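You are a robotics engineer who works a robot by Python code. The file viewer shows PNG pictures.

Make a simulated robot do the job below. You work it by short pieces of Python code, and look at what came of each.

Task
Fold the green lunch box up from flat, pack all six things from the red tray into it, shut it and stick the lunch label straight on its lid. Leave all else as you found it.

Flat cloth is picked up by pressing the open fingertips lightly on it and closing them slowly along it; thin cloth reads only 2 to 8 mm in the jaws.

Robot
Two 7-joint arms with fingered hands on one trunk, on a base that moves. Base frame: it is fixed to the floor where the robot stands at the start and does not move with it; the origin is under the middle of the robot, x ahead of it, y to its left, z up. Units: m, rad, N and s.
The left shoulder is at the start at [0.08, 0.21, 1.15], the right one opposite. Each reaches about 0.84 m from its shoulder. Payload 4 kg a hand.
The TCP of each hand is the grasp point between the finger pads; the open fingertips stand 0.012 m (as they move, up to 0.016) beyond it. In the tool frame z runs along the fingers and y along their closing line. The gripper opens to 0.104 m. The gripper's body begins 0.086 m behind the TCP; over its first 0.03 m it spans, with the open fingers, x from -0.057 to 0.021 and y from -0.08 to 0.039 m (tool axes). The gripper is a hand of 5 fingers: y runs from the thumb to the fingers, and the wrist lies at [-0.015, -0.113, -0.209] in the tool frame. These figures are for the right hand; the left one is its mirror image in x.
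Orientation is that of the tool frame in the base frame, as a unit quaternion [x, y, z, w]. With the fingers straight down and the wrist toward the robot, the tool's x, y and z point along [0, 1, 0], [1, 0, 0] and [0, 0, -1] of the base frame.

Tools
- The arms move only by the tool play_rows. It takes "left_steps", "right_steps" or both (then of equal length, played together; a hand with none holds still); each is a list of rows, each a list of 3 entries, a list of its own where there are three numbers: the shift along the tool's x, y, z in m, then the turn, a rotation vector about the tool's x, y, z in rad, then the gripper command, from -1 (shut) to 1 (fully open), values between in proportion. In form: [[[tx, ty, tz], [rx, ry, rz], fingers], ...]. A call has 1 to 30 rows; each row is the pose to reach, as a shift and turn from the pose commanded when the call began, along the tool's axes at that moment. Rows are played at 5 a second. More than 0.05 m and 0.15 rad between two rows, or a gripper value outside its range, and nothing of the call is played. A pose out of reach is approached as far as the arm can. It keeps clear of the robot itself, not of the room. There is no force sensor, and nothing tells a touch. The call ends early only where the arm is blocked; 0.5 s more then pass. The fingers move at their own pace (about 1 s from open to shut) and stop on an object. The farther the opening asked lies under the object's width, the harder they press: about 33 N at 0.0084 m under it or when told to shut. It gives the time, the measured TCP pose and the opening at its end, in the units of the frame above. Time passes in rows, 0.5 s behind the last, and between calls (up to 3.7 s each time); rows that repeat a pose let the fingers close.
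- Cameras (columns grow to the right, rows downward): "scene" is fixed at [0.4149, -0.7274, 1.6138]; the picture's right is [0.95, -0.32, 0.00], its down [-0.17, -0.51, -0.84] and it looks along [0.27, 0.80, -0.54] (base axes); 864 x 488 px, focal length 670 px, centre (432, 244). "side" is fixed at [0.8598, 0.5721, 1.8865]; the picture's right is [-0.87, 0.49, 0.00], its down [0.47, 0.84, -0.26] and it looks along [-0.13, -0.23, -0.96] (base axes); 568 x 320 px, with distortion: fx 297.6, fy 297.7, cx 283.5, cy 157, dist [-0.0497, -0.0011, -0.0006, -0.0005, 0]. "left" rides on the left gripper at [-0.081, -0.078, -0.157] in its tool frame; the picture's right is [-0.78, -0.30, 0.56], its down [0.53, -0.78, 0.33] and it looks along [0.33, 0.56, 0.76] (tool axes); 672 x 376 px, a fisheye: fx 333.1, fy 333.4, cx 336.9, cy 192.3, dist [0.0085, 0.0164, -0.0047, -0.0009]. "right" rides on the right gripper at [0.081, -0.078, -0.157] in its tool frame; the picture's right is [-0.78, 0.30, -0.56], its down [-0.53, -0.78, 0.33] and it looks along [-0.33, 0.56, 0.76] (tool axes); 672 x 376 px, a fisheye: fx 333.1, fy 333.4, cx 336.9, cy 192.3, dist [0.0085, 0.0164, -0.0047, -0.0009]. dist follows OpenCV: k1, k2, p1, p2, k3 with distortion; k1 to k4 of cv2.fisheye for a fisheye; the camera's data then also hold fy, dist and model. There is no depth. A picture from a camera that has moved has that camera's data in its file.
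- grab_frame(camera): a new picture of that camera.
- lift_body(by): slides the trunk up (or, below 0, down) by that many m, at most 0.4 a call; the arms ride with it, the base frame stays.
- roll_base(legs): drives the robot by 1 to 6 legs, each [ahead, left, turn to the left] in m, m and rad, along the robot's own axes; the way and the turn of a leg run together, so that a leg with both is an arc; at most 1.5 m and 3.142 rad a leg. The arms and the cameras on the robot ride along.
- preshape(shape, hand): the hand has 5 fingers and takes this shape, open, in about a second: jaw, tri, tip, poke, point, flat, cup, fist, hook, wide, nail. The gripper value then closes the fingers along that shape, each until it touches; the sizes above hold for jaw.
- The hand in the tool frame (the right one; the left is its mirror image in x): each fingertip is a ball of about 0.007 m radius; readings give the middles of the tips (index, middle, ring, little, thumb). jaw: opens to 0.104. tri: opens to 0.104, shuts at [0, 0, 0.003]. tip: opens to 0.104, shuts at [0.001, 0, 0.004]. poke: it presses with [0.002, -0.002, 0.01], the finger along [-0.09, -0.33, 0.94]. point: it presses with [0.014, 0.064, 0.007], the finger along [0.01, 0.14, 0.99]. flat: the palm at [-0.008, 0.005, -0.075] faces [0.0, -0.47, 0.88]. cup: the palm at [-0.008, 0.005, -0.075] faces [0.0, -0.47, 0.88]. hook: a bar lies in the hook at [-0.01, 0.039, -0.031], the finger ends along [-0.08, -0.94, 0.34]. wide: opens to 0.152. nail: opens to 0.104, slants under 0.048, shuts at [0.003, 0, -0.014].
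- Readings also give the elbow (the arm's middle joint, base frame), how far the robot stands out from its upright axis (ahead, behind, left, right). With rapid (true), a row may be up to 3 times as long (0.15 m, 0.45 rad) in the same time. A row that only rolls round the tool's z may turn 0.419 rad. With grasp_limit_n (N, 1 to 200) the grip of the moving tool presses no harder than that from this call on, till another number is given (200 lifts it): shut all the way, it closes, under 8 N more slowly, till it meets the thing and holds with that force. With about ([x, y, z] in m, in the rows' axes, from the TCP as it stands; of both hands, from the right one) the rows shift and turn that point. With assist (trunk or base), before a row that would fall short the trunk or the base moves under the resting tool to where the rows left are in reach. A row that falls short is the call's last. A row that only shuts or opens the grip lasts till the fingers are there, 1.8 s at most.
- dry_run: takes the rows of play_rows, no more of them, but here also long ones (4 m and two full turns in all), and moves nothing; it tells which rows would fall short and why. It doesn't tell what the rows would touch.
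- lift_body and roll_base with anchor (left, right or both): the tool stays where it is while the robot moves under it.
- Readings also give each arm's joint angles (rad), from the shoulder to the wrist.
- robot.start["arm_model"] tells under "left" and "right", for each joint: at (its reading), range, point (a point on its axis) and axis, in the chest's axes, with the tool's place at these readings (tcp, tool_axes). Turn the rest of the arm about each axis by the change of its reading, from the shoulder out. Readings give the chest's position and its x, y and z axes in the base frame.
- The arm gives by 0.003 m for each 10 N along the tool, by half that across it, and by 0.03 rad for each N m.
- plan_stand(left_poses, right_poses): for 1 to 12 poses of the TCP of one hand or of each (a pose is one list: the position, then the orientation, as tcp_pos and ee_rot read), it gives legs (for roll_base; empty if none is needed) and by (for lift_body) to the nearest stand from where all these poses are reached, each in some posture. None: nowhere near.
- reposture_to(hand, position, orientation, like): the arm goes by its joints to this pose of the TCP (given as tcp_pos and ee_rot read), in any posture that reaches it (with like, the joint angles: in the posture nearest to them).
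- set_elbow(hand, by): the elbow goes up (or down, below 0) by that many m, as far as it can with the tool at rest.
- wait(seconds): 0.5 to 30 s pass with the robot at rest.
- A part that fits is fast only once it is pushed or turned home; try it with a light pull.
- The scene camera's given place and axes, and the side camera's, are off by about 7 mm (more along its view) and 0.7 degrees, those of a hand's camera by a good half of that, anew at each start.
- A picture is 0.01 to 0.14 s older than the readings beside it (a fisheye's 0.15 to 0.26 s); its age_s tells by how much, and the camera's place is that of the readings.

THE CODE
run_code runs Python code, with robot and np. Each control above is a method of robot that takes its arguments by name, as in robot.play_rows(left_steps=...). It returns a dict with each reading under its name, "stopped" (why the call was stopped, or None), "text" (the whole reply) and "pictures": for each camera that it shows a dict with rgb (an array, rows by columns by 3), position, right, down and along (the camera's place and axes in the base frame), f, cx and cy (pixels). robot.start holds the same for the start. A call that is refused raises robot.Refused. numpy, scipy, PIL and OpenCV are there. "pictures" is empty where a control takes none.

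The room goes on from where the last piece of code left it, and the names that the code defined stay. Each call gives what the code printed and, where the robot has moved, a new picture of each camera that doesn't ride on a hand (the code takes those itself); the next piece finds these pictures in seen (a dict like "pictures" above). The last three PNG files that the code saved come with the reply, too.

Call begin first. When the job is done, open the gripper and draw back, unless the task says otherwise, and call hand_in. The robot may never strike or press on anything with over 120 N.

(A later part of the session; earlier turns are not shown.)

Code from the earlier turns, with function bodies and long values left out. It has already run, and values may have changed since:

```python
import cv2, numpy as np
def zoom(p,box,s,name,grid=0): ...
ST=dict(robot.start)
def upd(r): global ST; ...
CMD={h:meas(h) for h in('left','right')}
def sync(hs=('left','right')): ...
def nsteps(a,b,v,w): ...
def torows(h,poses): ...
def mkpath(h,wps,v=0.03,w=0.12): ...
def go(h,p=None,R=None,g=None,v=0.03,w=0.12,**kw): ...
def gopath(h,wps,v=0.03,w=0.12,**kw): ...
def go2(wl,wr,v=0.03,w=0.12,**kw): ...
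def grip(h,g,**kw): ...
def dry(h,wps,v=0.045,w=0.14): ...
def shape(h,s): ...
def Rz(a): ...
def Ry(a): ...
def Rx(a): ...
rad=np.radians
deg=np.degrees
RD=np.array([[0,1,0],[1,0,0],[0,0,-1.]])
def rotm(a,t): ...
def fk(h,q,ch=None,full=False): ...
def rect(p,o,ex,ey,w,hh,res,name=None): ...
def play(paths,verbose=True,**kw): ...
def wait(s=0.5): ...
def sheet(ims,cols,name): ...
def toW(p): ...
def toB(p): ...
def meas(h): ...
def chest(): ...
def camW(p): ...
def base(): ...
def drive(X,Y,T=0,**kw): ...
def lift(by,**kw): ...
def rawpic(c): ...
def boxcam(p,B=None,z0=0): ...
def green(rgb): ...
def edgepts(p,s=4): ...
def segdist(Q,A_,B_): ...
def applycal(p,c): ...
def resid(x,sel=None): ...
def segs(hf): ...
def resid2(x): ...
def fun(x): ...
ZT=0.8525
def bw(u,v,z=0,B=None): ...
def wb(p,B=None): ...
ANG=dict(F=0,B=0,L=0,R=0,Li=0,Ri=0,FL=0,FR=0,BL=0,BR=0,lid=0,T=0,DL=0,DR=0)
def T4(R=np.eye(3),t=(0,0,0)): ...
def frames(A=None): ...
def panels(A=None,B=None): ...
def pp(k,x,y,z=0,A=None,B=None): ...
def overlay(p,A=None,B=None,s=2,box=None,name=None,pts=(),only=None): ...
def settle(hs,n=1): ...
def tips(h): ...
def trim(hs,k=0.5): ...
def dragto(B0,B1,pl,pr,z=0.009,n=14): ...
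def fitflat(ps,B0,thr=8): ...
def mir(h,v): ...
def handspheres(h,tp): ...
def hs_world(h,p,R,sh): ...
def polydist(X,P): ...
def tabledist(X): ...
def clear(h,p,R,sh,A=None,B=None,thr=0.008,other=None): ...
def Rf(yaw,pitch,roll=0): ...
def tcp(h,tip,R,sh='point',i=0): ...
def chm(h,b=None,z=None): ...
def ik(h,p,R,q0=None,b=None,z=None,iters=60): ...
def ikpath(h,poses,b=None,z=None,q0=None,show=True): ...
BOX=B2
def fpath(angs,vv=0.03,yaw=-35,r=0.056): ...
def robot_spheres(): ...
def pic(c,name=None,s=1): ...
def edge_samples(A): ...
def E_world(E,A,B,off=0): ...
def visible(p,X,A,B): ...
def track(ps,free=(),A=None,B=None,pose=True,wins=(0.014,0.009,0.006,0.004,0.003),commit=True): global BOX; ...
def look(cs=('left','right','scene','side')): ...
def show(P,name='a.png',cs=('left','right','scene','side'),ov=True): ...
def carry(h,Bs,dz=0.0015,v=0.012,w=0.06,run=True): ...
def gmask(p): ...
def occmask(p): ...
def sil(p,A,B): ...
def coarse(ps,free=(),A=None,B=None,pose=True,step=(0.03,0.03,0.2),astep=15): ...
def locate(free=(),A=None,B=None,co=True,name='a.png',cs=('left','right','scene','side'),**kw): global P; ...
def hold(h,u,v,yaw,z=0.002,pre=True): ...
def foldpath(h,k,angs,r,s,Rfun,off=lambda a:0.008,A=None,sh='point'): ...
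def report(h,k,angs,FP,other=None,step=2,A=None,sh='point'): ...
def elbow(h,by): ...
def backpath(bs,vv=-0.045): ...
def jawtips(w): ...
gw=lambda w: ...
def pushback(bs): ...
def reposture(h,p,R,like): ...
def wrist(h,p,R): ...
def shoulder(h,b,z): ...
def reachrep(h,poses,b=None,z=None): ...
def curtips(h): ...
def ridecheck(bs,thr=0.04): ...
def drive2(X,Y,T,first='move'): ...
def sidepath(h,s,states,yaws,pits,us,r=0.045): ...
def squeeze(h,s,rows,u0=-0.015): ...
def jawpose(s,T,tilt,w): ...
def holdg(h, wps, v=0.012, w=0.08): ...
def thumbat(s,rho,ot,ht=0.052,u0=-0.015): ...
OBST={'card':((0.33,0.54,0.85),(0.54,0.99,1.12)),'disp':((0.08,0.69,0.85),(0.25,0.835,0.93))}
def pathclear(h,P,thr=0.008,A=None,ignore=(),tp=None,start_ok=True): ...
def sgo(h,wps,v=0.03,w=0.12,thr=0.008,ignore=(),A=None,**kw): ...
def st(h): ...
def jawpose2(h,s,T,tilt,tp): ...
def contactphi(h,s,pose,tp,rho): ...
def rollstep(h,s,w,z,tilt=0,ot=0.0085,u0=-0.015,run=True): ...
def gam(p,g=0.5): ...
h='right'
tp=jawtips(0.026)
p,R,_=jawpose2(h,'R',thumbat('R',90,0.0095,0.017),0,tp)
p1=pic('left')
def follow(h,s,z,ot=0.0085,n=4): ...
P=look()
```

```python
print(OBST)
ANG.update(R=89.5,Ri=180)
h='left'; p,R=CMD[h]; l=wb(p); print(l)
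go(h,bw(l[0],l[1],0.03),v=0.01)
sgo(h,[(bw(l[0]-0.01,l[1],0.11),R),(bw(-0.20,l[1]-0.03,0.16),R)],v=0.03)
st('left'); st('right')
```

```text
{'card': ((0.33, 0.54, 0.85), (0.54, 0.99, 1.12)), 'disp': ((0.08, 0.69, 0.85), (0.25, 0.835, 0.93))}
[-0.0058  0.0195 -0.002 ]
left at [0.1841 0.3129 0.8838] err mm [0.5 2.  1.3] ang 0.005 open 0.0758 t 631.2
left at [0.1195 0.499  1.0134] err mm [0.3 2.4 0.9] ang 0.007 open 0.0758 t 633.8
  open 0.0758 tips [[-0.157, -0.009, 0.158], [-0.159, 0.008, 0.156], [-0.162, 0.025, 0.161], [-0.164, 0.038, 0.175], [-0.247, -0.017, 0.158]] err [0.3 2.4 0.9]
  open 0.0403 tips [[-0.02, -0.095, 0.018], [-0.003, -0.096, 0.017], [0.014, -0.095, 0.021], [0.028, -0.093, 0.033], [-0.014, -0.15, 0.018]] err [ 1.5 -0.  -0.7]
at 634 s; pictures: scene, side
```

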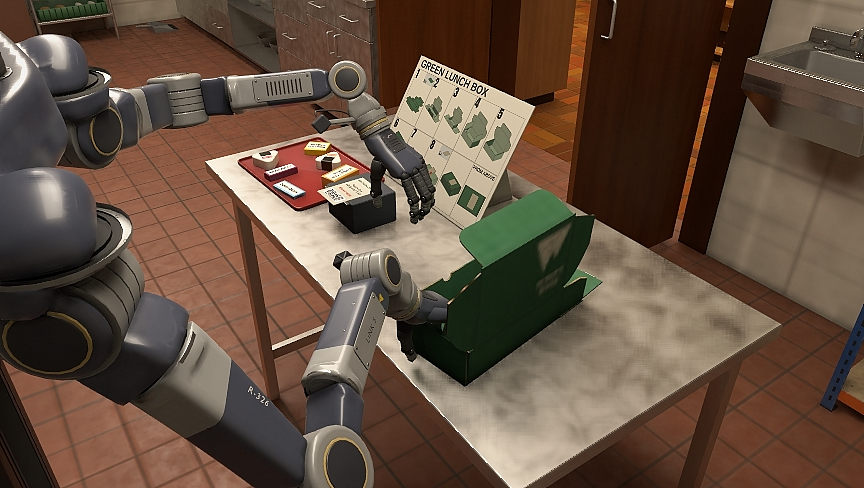

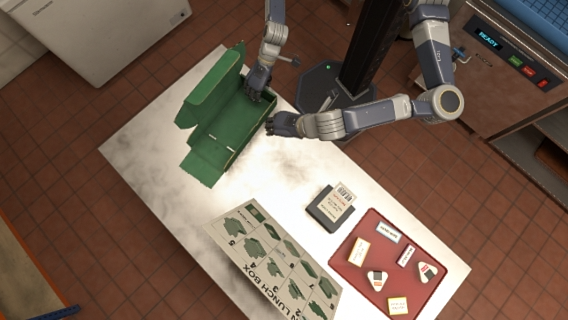

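```python
h='left'; wps=[((-0.03,0.62,ZT+0.24),Rz(rad(-35))@RD)]; reachrep(h,wps); sgo(h,wps,v=0.04)
h='right'; R=CMD[h][1]
sgo(h,[(bw(-0.015,-0.1185,0.045),R)],v=0.01,thr=0.004); trim(h); st(h)
Bs=[(0.16,0.28,rad(-50)),(0.15,0.27,rad(-20)),(0.15,0.27,rad(10))]
Pc=carry(h,Bs,run=False); reachrep(h,Pc)
r=robot.dry_run(right_steps=torows(h,[Pc[int(i)] for i in np.linspace(0,len(Pc)-1,28)])); print(r['text'][:800])
print(ST['right_joint angles'],base())
for B in Bs:
    Pn=np.vstack(list(panels(B=B).values())); print(np.round(Pn.min(0),3),np.round(Pn.max(0),3),clear('left',*CMD['left'],curtips('left'),B=B,thr=0.1))
```

```text
left shoulder-wrist 0.28..0.28 wrist ahead 0.29..0.29 left 0.40..0.40 z 1.30..1.30
left at [-0.0285  0.6228  1.0961] err mm [1.5 2.8 3.6] ang 0.007 open 0.0758 t 636.1
right at [0.047  0.2951 0.8991] err mm [ 0.9 -0.1  1.6] ang 0.003 open 0.0403 t 637.8
  open 0.0403 tips [[-0.023, -0.091, 0.041], [-0.006, -0.092, 0.041], [0.011, -0.091, 0.045], [0.024, -0.088, 0.057], [-0.017, -0.145, 0.042]] err [-0.   2.3 -0.1]
right shoulder-wrist 0.41..0.64 wrist ahead 0.42..0.70 left -0.21..-0.04 z 1.11..1.11
right hand would fall short: row 26, 27, 28 (row 26: joint 4 at its end (1 is at the shoulder); short by 0.009 m and 0.07 rad; no clear posture reaches the last pose from here; it does with the base 0.1 m ahead and 0.0 to the left; it does with the tool turned by [0.227, -0.471, 0.0] rad about the base axes; with assist the robot looks for a place from which the rows are in reach)
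right fingertips at the last pose, as now bent (base frame): [[0.796, -0.005, 0.895], [0.811, 0.002, 0.895], [0.826, 0.01, 0.899], [0.838, 0.018, 0.911], [0.826, -0.052, 0.896]]
[0.276, 0.752, -1.243, 1.499, 0.318, -1.22, 0.686] [-0.4686  0.3574 -0.1785]
[0.015 0.097 0.852] [0.418 0.513 1.108] 
[0.032 0.074 0.852] [0.313 0.554 1.108] 
[0.03  0.112 0.852] [0.27  0.554 1.108]
at 639 s; pictures: scene, side
```

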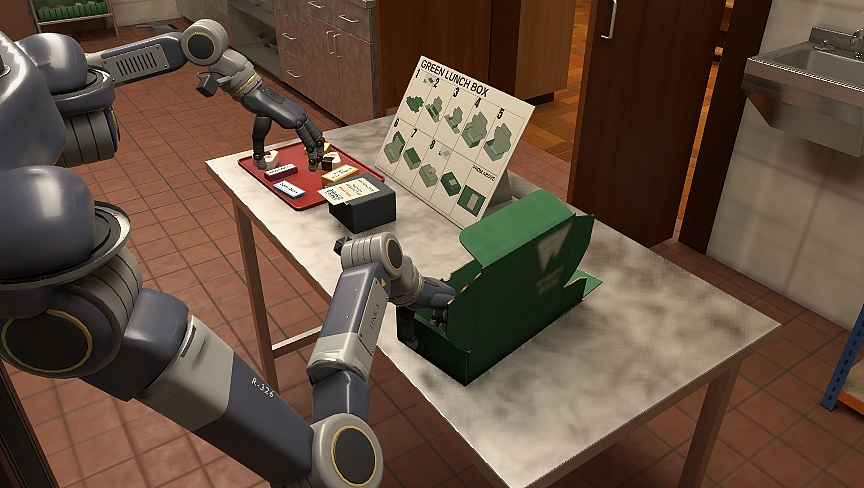

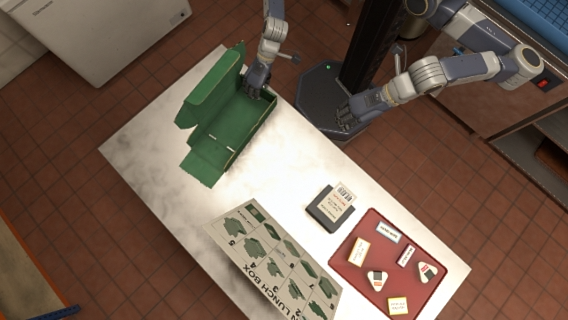

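```python
h='right'; grip(h,-1); wait(0.5); st(h)
Bs=[(0.16,0.285,rad(-55)),(0.155,0.275,rad(-35))]
carry(h,Bs,dz=0.001,v=0.012,w=0.06); st(h)
locate([],B=list(Bs[-1]))
```

```text
right at [0.0473 0.2968 0.8976] err mm [1.1 1.6 0.1] ang 0.003 open 0.0032 t 640.9
  open 0.0005 tips [[-0.023, -0.11, 0.04], [-0.003, -0.112, 0.04], [0.011, -0.112, 0.045], [0.026, -0.113, 0.057], [-0.017, -0.127, 0.042]] err [ 1.1  1.6 -0.3]
right at [0.0749 0.1874 0.8986] err mm [0.2 0.9 0.1] ang 0.006 open 0.0002 t 644.8
  open 0.0002 tips [[0.086, -0.108, 0.043], [0.102, -0.096, 0.042], [0.113, -0.088, 0.047], [0.125, -0.079, 0.059], [0.103, -0.117, 0.044]] err [0.2 0.9 0.1]
coarse [ 0.169  0.258 -0.79 ]
BOX [ 0.1697  0.2585 -0.7918] {} res 0.31 [205, 262, 194, 393]
at 645 s; pictures: scene, side, a.png
```

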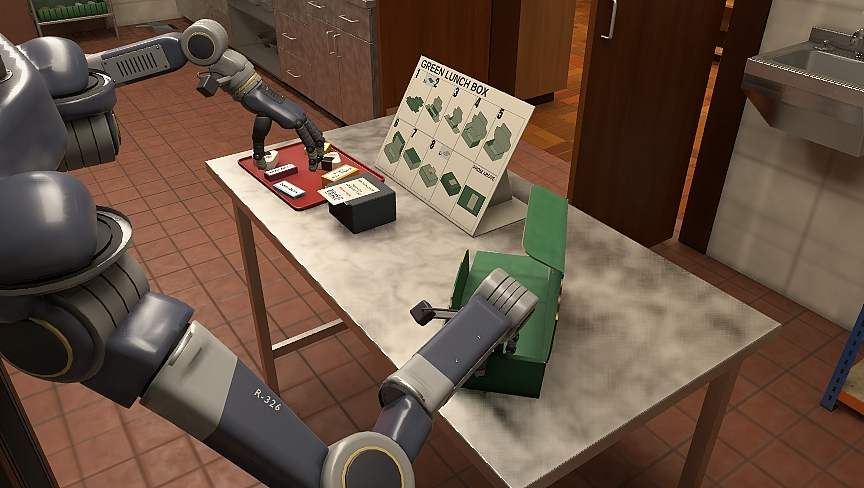

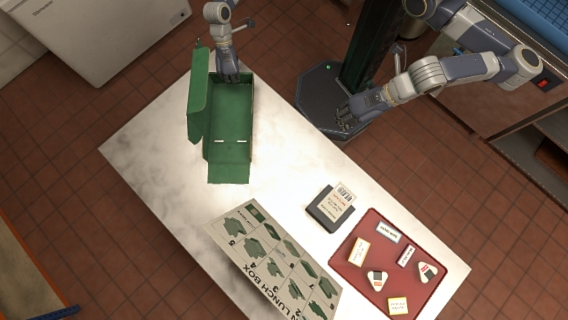

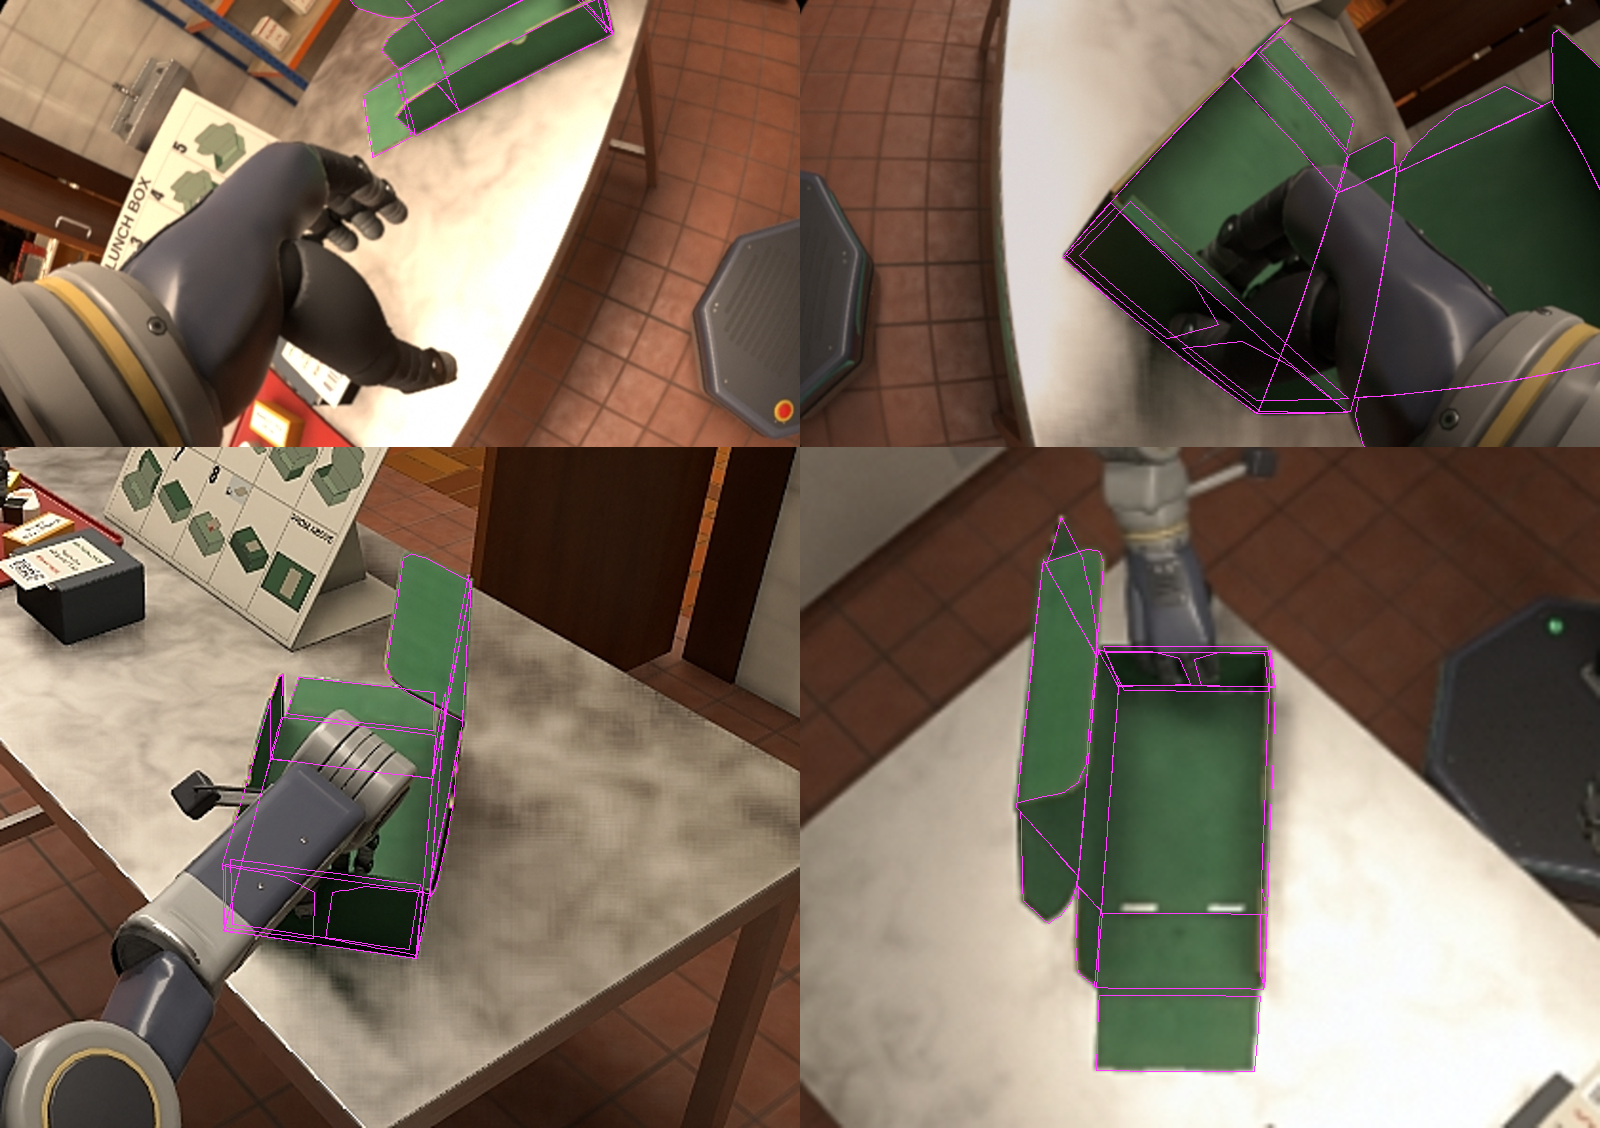

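```python
h='right'; grip(h,-1,grasp_limit_n=15); wait(0.8); st(h)
p0=meas(h)[0]
b=base(); dt=rad(10)-b[2]; d=Rz(rad(10)).T@np.array([-0.46-b[0],0.25-b[1],0]); legs=[[0,0,float(dt)],[float(d[0]),float(d[1]),0]]; print(legs)
r=upd(robot.roll_base(legs=legs,anchor='right')); print(r['stopped']); wait(0.5); sync(); print(base(),meas(h)[0]-p0,ST['right_joint angles'],meas('left')[0])
locate([])
Bs=[(0.15,0.26,rad(-20)),(0.15,0.26,rad(10))]
Pc=carry(h,Bs,run=False); reachrep(h,Pc)
r=robot.dry_run(right_steps=torows(h,[Pc[int(i)] for i in np.linspace(0,len(Pc)-1,28)])); print(r['text'][:500])
```

```text
right at [0.0749 0.1876 0.8984] err mm [ 0.1  1.  -0.1] ang 0.005 open 0.0009 t 646.0
  open 0.0015 tips [[-0.024, -0.111, 0.042], [-0.006, -0.11, 0.041], [0.01, -0.108, 0.047], [0.024, -0.106, 0.058], [-0.012, -0.13, 0.043]] err [ 0.2  0.8 -0. ]
[[0, 0, 0.35304027626653134], [-0.010145549469637449, -0.1072241509277318, 0]]
None
[-0.4635  0.2524  0.1575] [-0.0016 -0.0004 -0.0013] [0.911, 0.784, -1.323, 1.552, 0.986, -1.119, -0.368] [-0.1314  0.6464  1.0953]
coarse [ 0.165  0.259 -0.762]
BOX [ 0.167   0.2608 -0.7551] {} res 0.34 [112, 259, 176, 389]
right shoulder-wrist 0.41..0.58 wrist ahead 0.46..0.62 left -0.32..-0.25 z 1.11..1.11
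every row is in reach
right fingertips at the last pose, as now bent (base frame): [[0.805, -0.034, 0.895], [0.82, -0.027, 0.895], [0.834, -0.019, 0.901], [0.847, -0.011, 0.912], [0.82, -0.048, 0.896]]
at 654 s; pictures: scene, side, a.png
```

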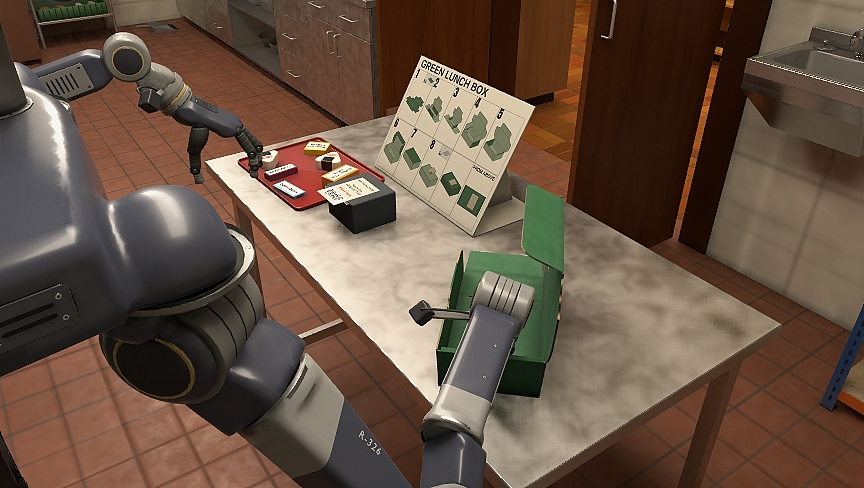

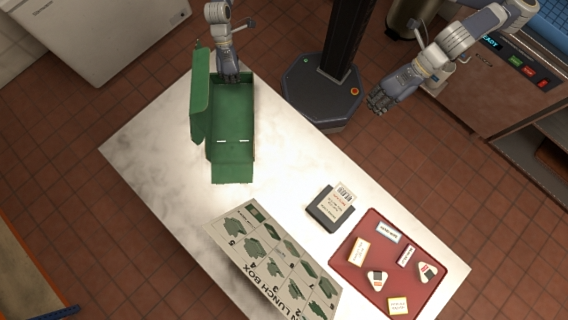

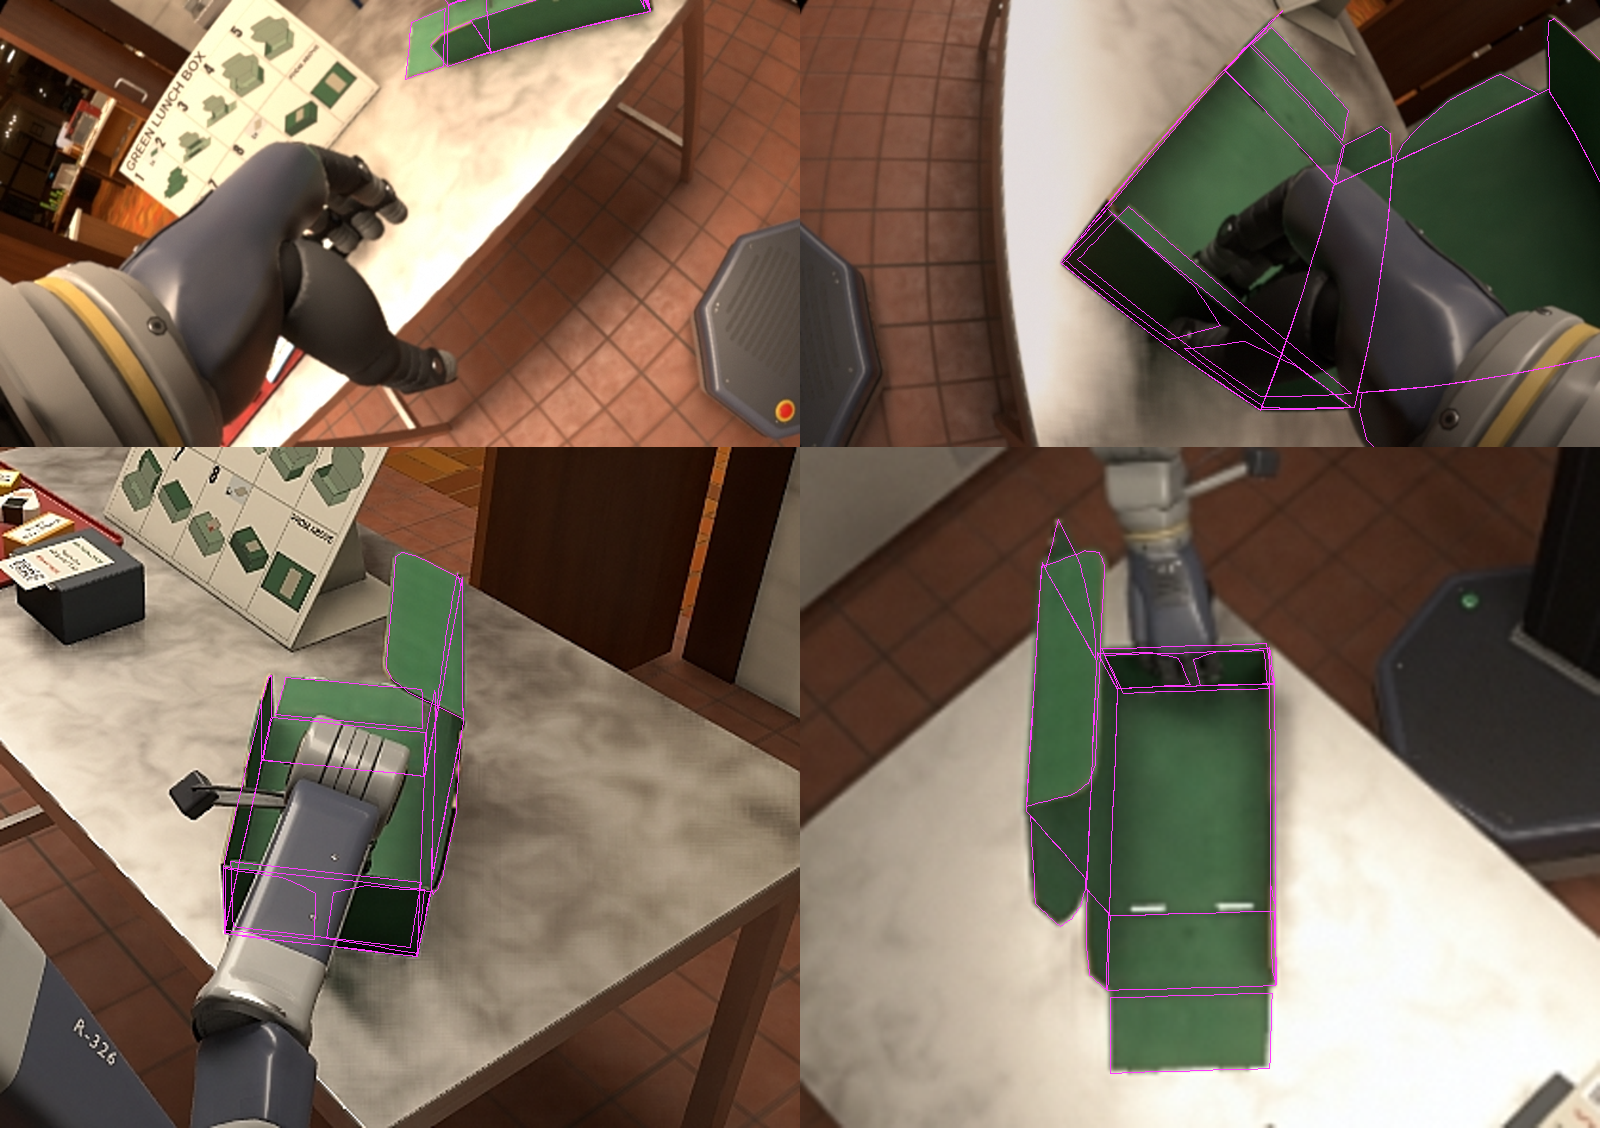

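```python
play({h:Pc}); st(h)
locate([],B=list(Bs[-1]))
print(ST['right_joint angles'])
```

```text
right at [0.1538 0.1403 0.9002] err mm [ 0.6 -0.5  1.5] ang 0.005 open 0.0013 t 657.5
  open 0.0013 tips [[0.062, -0.098, 0.044], [0.073, -0.084, 0.044], [0.083, -0.072, 0.049], [0.09, -0.058, 0.06], [0.085, -0.104, 0.045]] err [ 0.6 -0.5  1.5]
coarse [0.154 0.254 0.127]
BOX [0.1546 0.2581 0.1321] {} res 0.32 [151, 252, 162, 339]
[0.426, 1.185, -1.108, 0.496, 1.632, -1.546, -1.765]
at 658 s; pictures: scene, side, a.png
```

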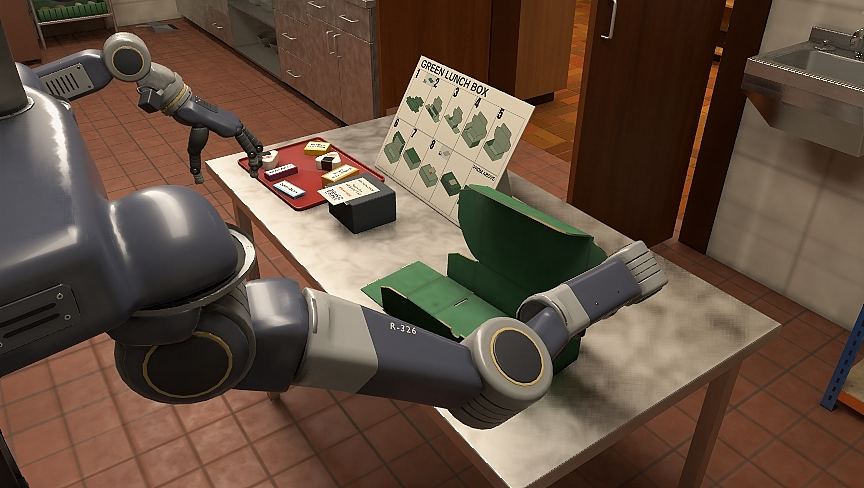

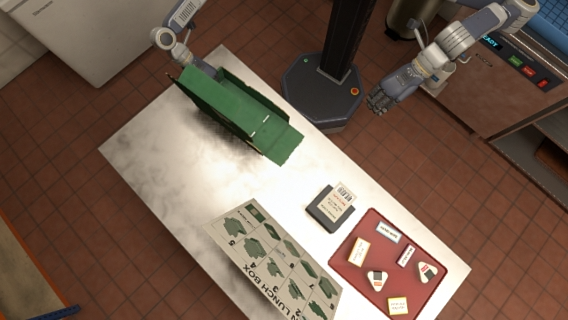

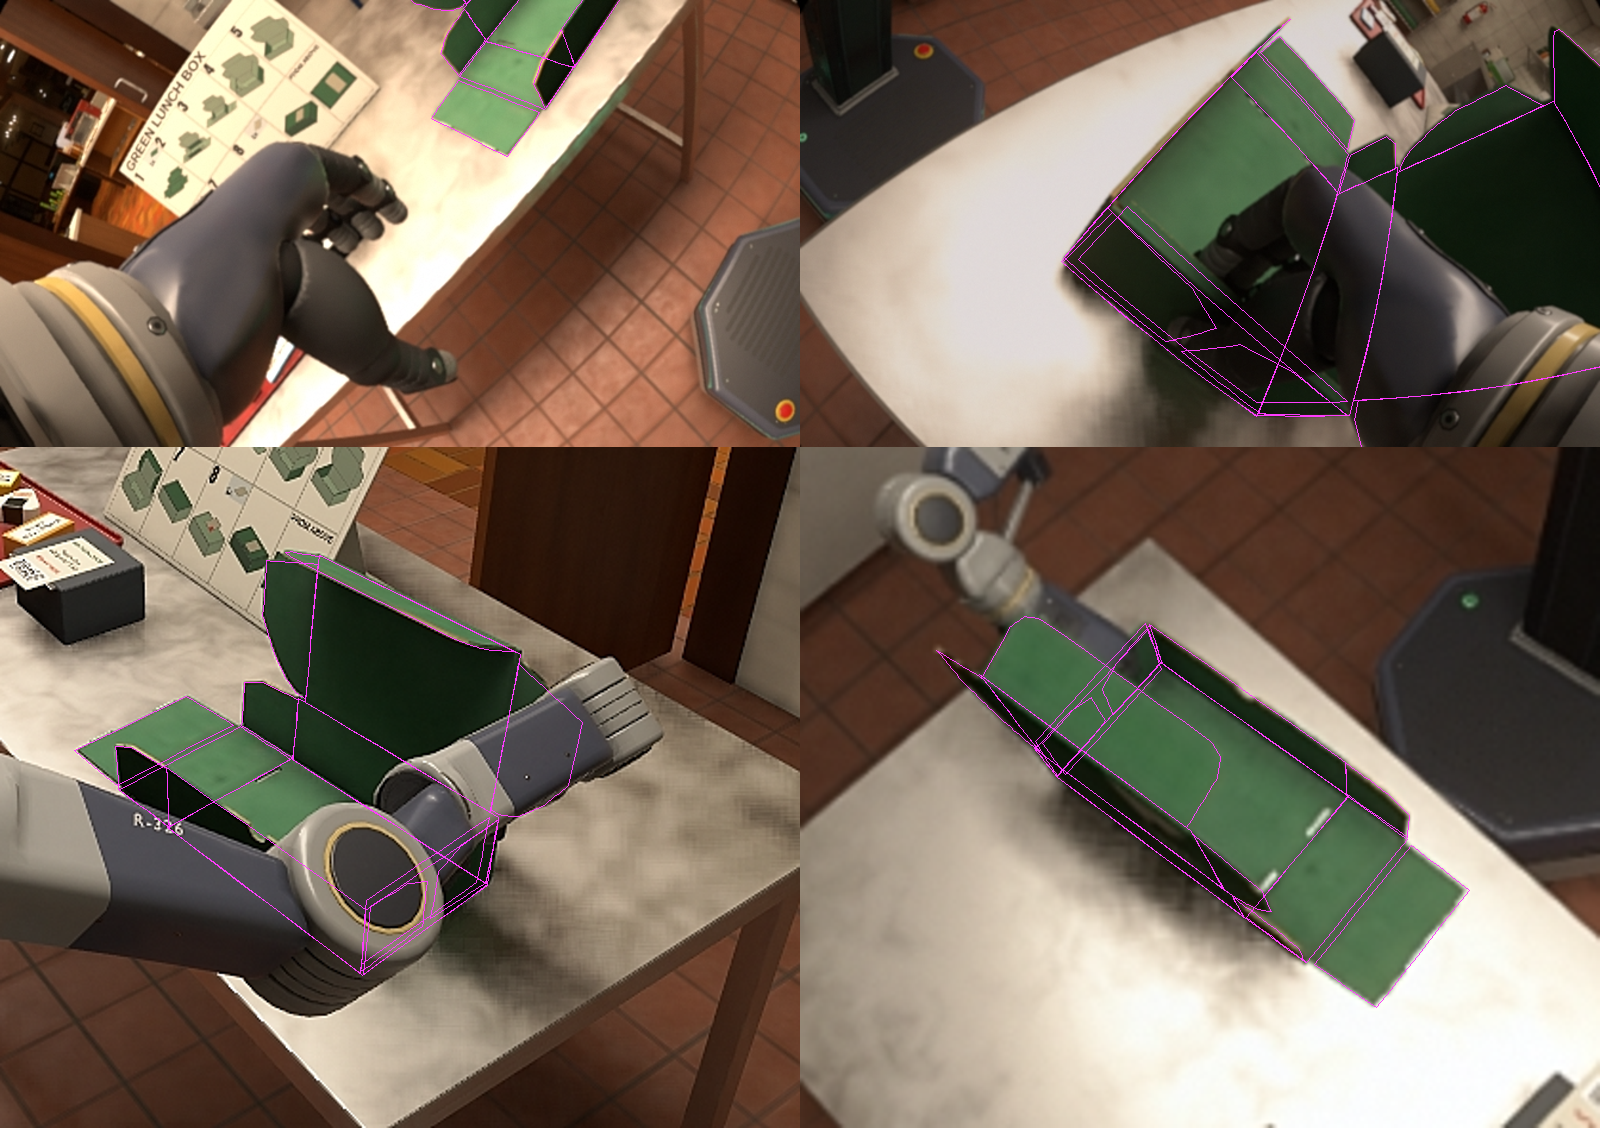

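```python
h='right'; grip(h,gw(0.04),grasp_limit_n=200); wait(0.5)
locate([],co=False,name=None)
p,R=CMD[h]; l=wb(p); print(l)
hd=deg(BOX[2])
Rg=Rz(BOX[2])@RD
wps=[(bw(l[0]-0.005,l[1]-0.002,0.10),R),(bw(-0.06,-0.14,0.125),Rz(rad(-25))@R),(bw(-0.081,-0.03,0.11),Rg)]
reachrep(h,mkpath(h,wps)); dry(h,wps)
sgo(h,wps,v=0.03,thr=0.005); print(ST['right_joint angles'])
locate(['F','B','R'],co=False)
zoom(gam(P['right']),(336,0,672,376),2.5,'b.png');
```

```text
right at [0.1536 0.1406 0.9003] err mm [ 0.4 -0.2  1.6] ang 0.005 open 0.0382 t 660.1
BOX [0.1545 0.2577 0.1308] {} res 0.3 [149, 248, 162, 340]
[-0.0165 -0.1158  0.0462]
right shoulder-wrist 0.35..0.57 wrist ahead 0.42..0.62 left -0.34..-0.13 z 1.13..1.19
every row is in reach
right fingertips at the last pose, as now bent (base frame): [[0.743, 0.033, 0.959], [0.75, 0.017, 0.959], [0.757, 0.003, 0.962], [0.765, -0.011, 0.975], [0.694, 0.005, 0.96]]
right at [0.0783 0.2189 0.9636] err mm [0.2 1.5 1.1] ang 0.003 open 0.0382 t 665.2
[0.641, 0.881, -1.297, 1.758, 0.398, -1.485, 0.867]
BOX [0.1565 0.2577 0.1344] {'F': 85.9, 'B': 87.3, 'R': 89.4} res 0.3 [151, 226, 219, 319]
at 666 s; pictures: scene, side, a.png, b.png
```

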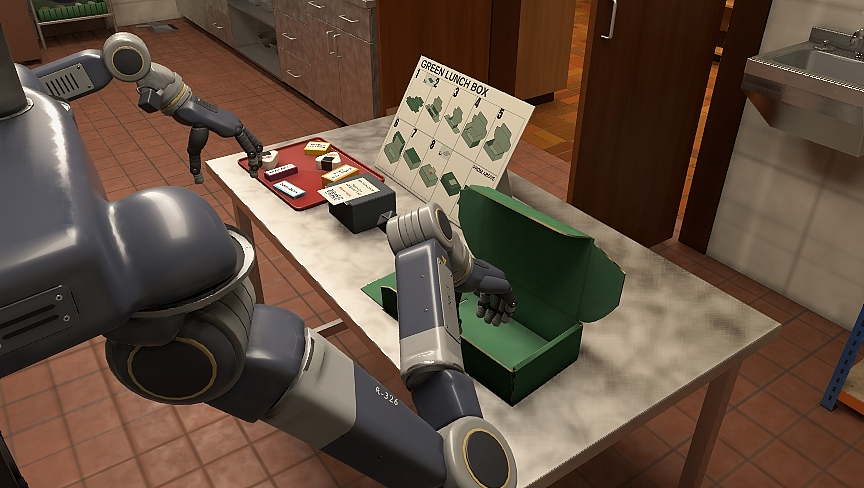

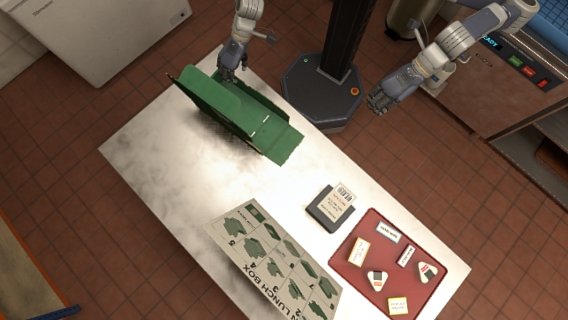

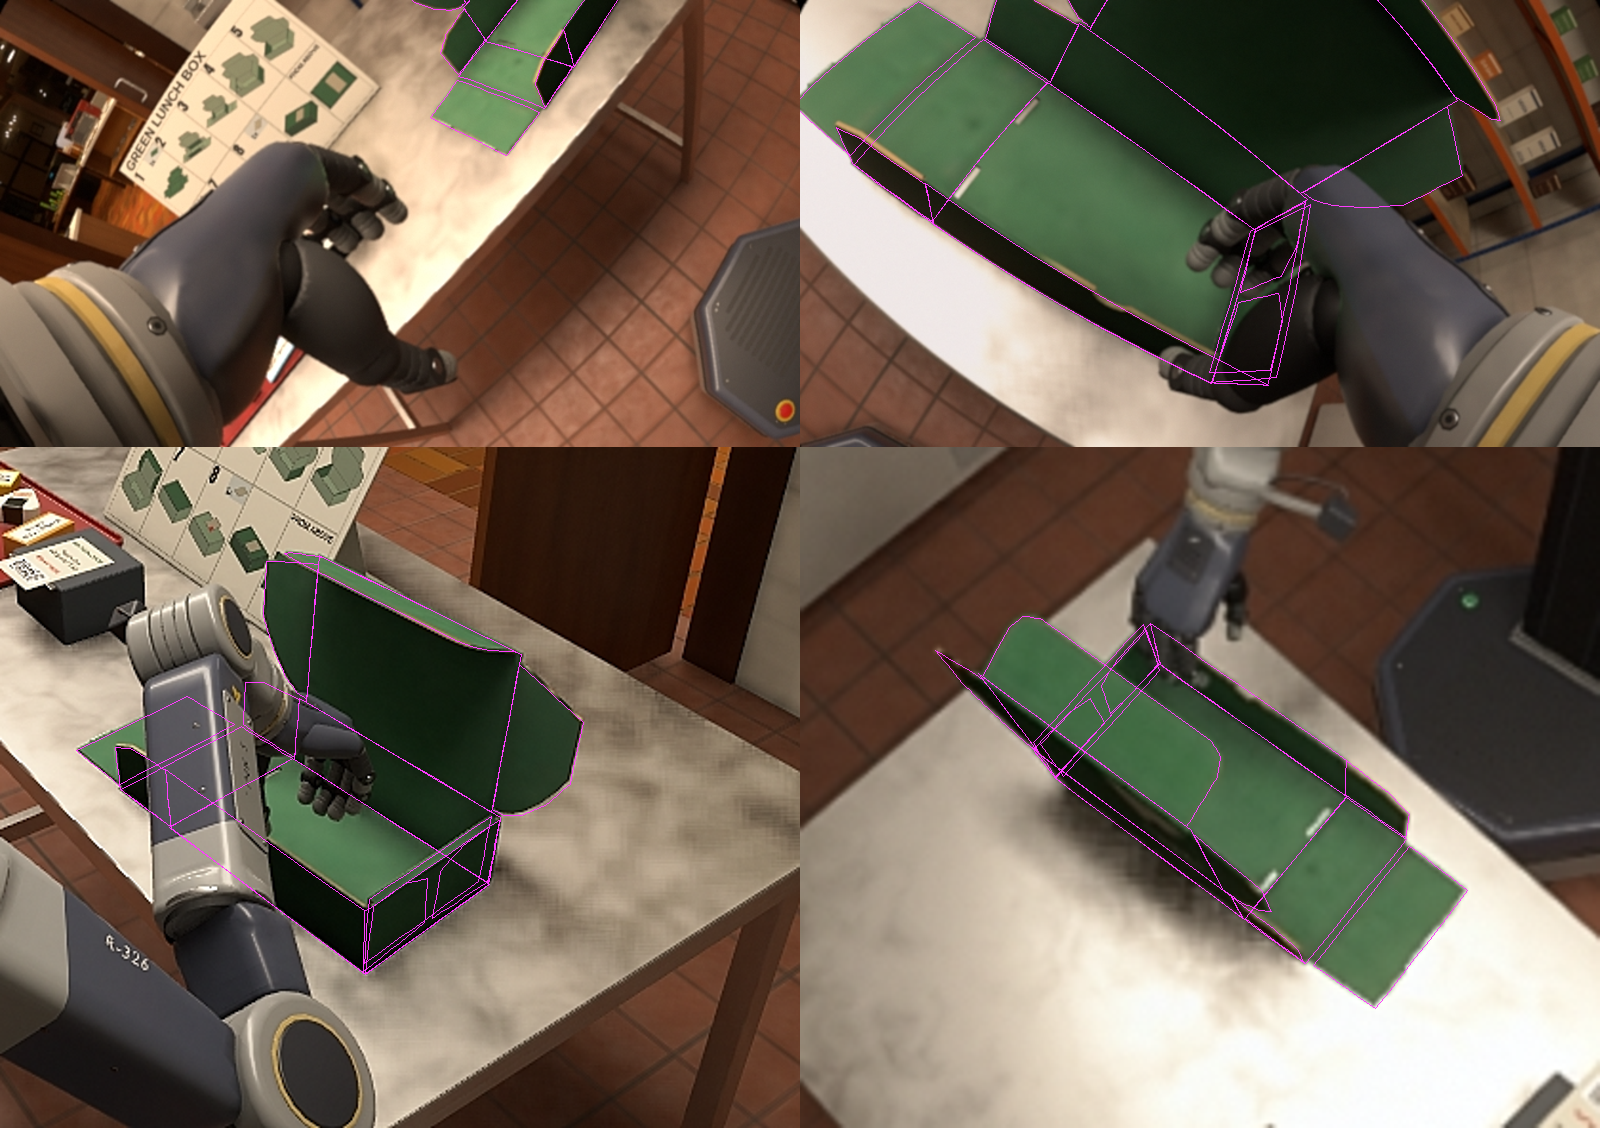

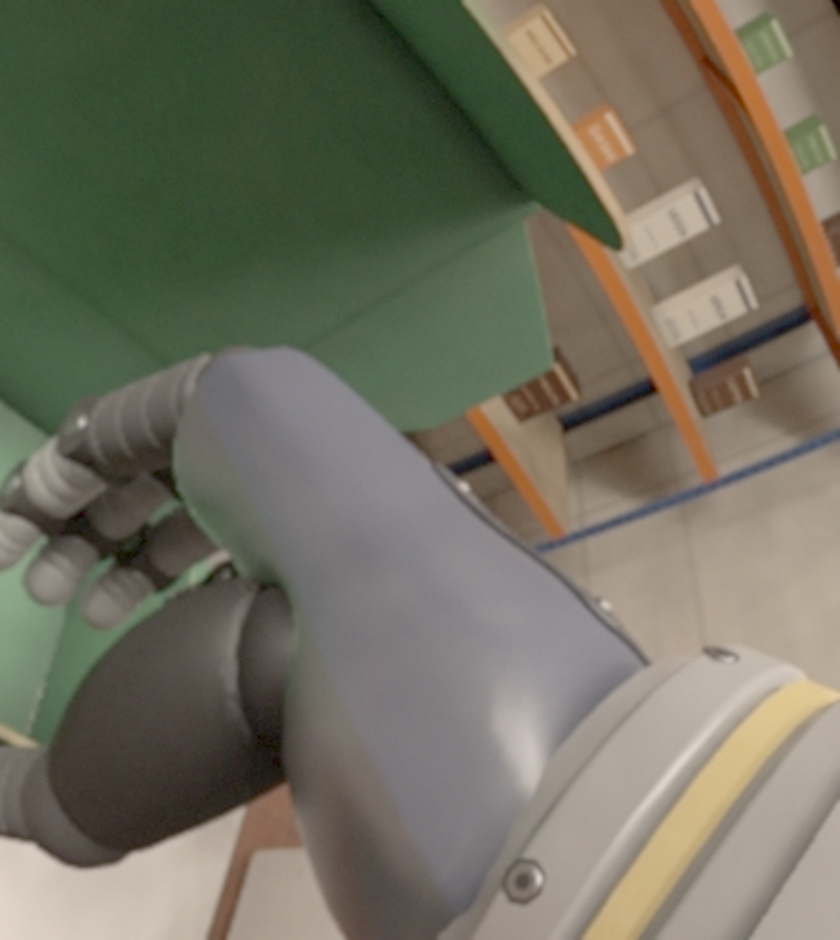

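```python
h='right'; Rg=Rz(BOX[2])@RD
sgo(h,[(bw(-0.082,0.05,0.11),Rg),(bw(-0.082,0.05,0.052),Rg)],v=0.025,thr=0.005); trim(h); st(h)
grip(h,-1,grasp_limit_n=25); wait(0.5); st(h)
Bs=[(0.155,0.28,rad(40)),(0.158,0.305,rad(75))]
Pc=carry(h,Bs,run=False); reachrep(h,Pc)
r=robot.dry_run(right_steps=torows(h,[Pc[int(i)] for i in np.linspace(0,len(Pc)-1,28)])); print(r['text'][:300])
assert 'every row is in reach' in r['text']
play({h:Pc}); st(h)
locate([],B=list(Bs[-1])); print(deg(BOX[2]),ST['right_joint angles'])
```

```text
right at [0.0698 0.2989 0.9058] err mm [1.3 2.7 1.3] ang 0.006 open 0.0382 t 667.5
  open 0.0382 tips [[-0.053, 0.056, 0.048], [-0.054, 0.04, 0.048], [-0.053, 0.022, 0.052], [-0.052, 0.007, 0.065], [-0.11, 0.05, 0.05]] err [1.  0.3 0.7]
right at [0.0696 0.2967 0.9052] err mm [1.1 0.4 0.7] ang 0.006 open 0.0 t 671.1
  open 0.0 tips [[-0.075, 0.055, 0.048], [-0.076, 0.04, 0.049], [-0.077, 0.023, 0.053], [-0.079, 0.008, 0.066], [-0.086, 0.05, 0.049]] err [1.2 0.4 0.8]
right shoulder-wrist 0.38..0.45 wrist ahead 0.42..0.51 left -0.21..-0.06 z 1.11..1.12
every row is in reach
right fingertips at the last pose, as now bent (base frame): [[0.72, 0.045, 0.902], [0.735, 0.044, 0.904], [0.752, 0.043, 0.907], [0.768, 0.042, 0.92], [0.725, 0.033, 0.904]]
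right at [0.089  0.2374 0.9056] err mm [ 0.6 -1.3 -0.4] ang 0.008 open 0.0 t 676.8
  open 0.0 tips [[-0.072, -0.003, 0.047], [-0.058, -0.01, 0.05], [-0.044, -0.019, 0.054], [-0.03, -0.026, 0.066], [-0.071, -0.016, 0.05]] err [ 0.6 -1.3 -0.4]
coarse [0.167 0.292 1.148]
BOX [0.1687 0.2937 1.1404] {} res 0.32 [162, 191, 197, 284]
65.3409244842138 [0.696, 1.038, -1.419, 1.323, 1.401, -1.033, -0.672]
at 677 s; pictures: scene, side, a.png
```

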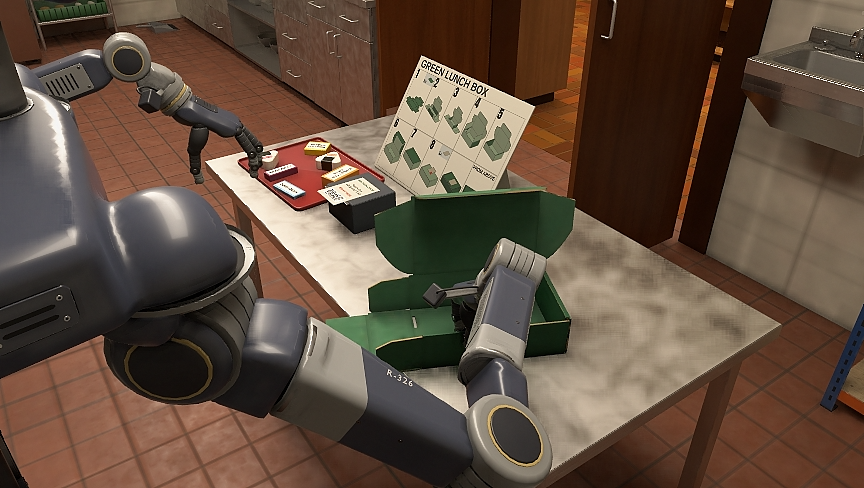

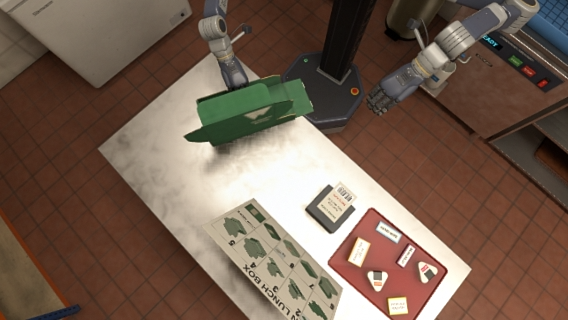

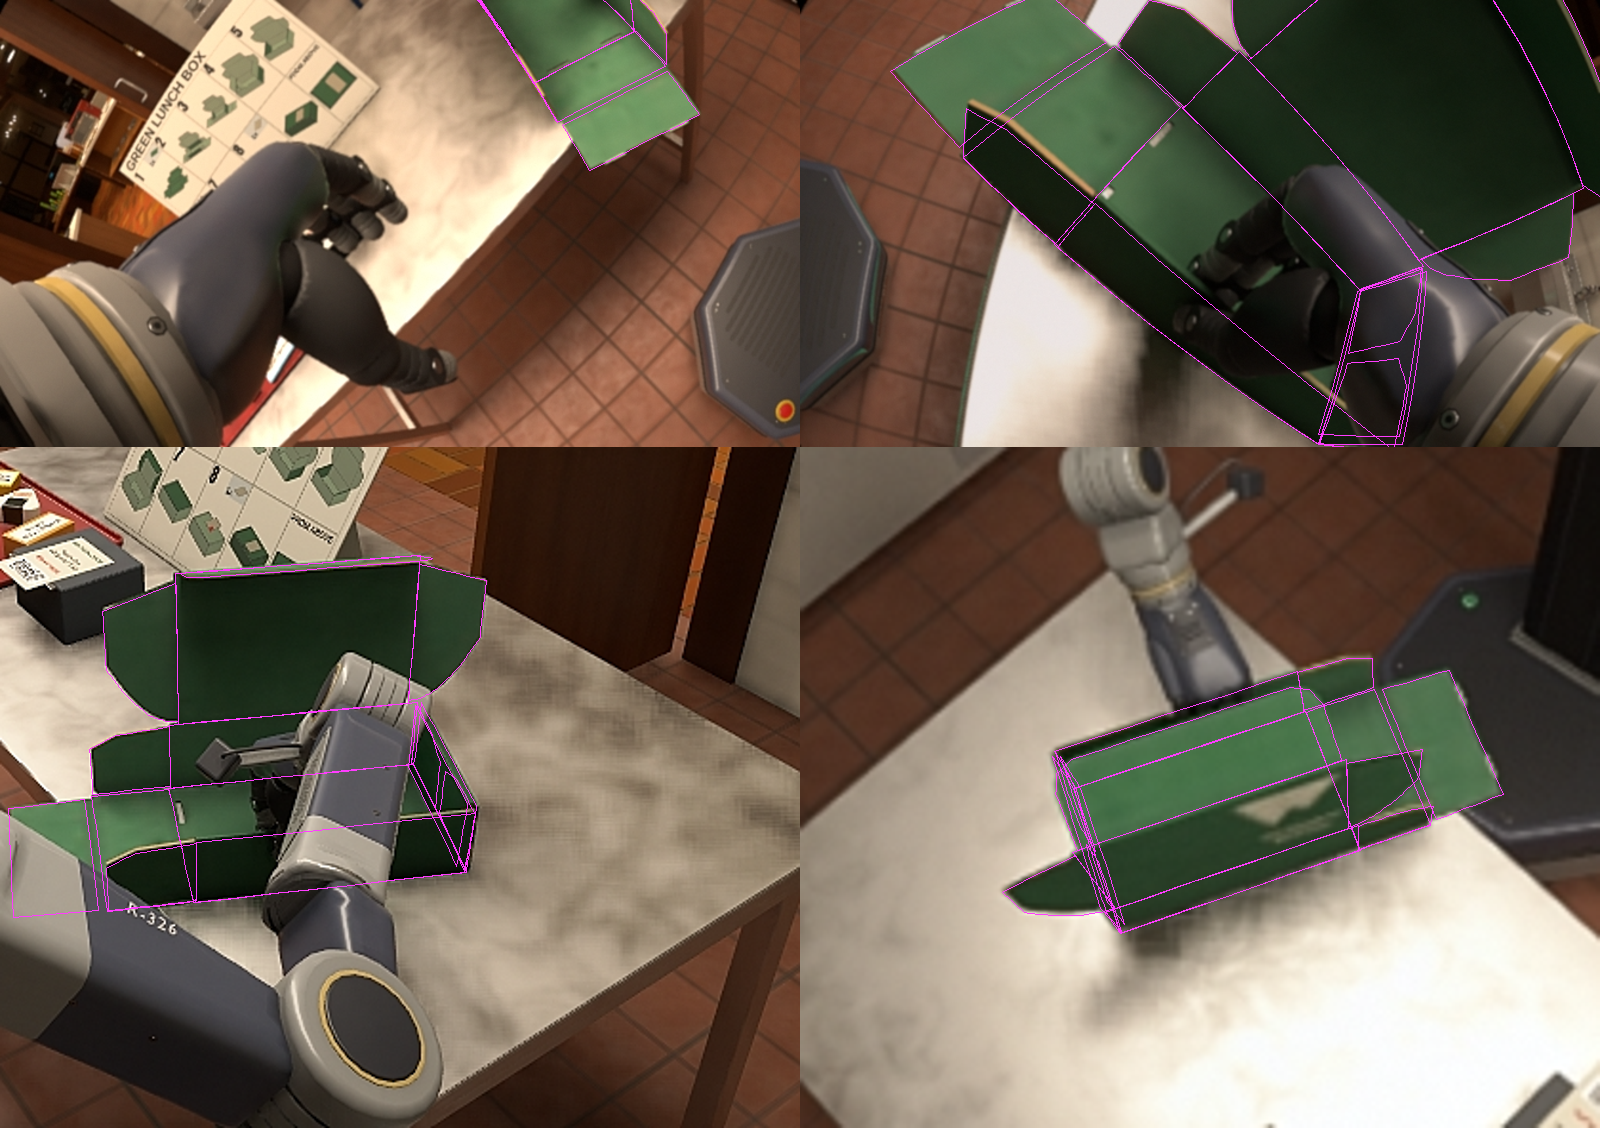

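```python
h='right'
Bs=[(0.153,0.305,rad(84))]
carry(h,Bs); 
grip(h,gw(0.036)); wait(0.4)
locate(['F','B'],B=list(Bs[-1]),name=None); hd=deg(BOX[2]); print(hd)
Rg=Rz(BOX[2])@RD; l=wb(CMD[h][0]); print(l)
wps=[(bw(-0.082,l[1],0.052),Rg),(bw(-0.082,-0.025,0.05),Rg)]; reachrep(h,wps); dry(h,wps)
sgo(h,wps,v=0.015,thr=0.005); trim(h); st(h)
grip(h,-1,grasp_limit_n=25); wait(0.5); st(h)
locate(['F','B','lid'],co=False); hd=deg(BOX[2]); print(hd,ST['right_joint angles'],ST['left_joint angles'],ST['chest position'])
```

```text
right at [0.0958 0.2271 0.9083] err mm [ 1.2 -0.3  0.8] ang 0.006 open 0.0 t 678.8
right at [0.0955 0.2271 0.9084] err mm [ 0.9 -0.2  0.9] ang 0.006 open 0.0361 t 680.3
Traceback (most recent call last):
  File "code100", line 4, in <module>
    grip(h,gw(0.036)); wait(0.4)
                       ~~~~^^^^^
  File "code9", line 16, in wait
    def wait(s=0.5): return upd(robot.wait(seconds=s))
                                ~~~~~~~~~~^^^^^^^^^^^
Refused: 0.4 is not a number from 0.5 to 30
at 680 s; pictures: scene, side
```

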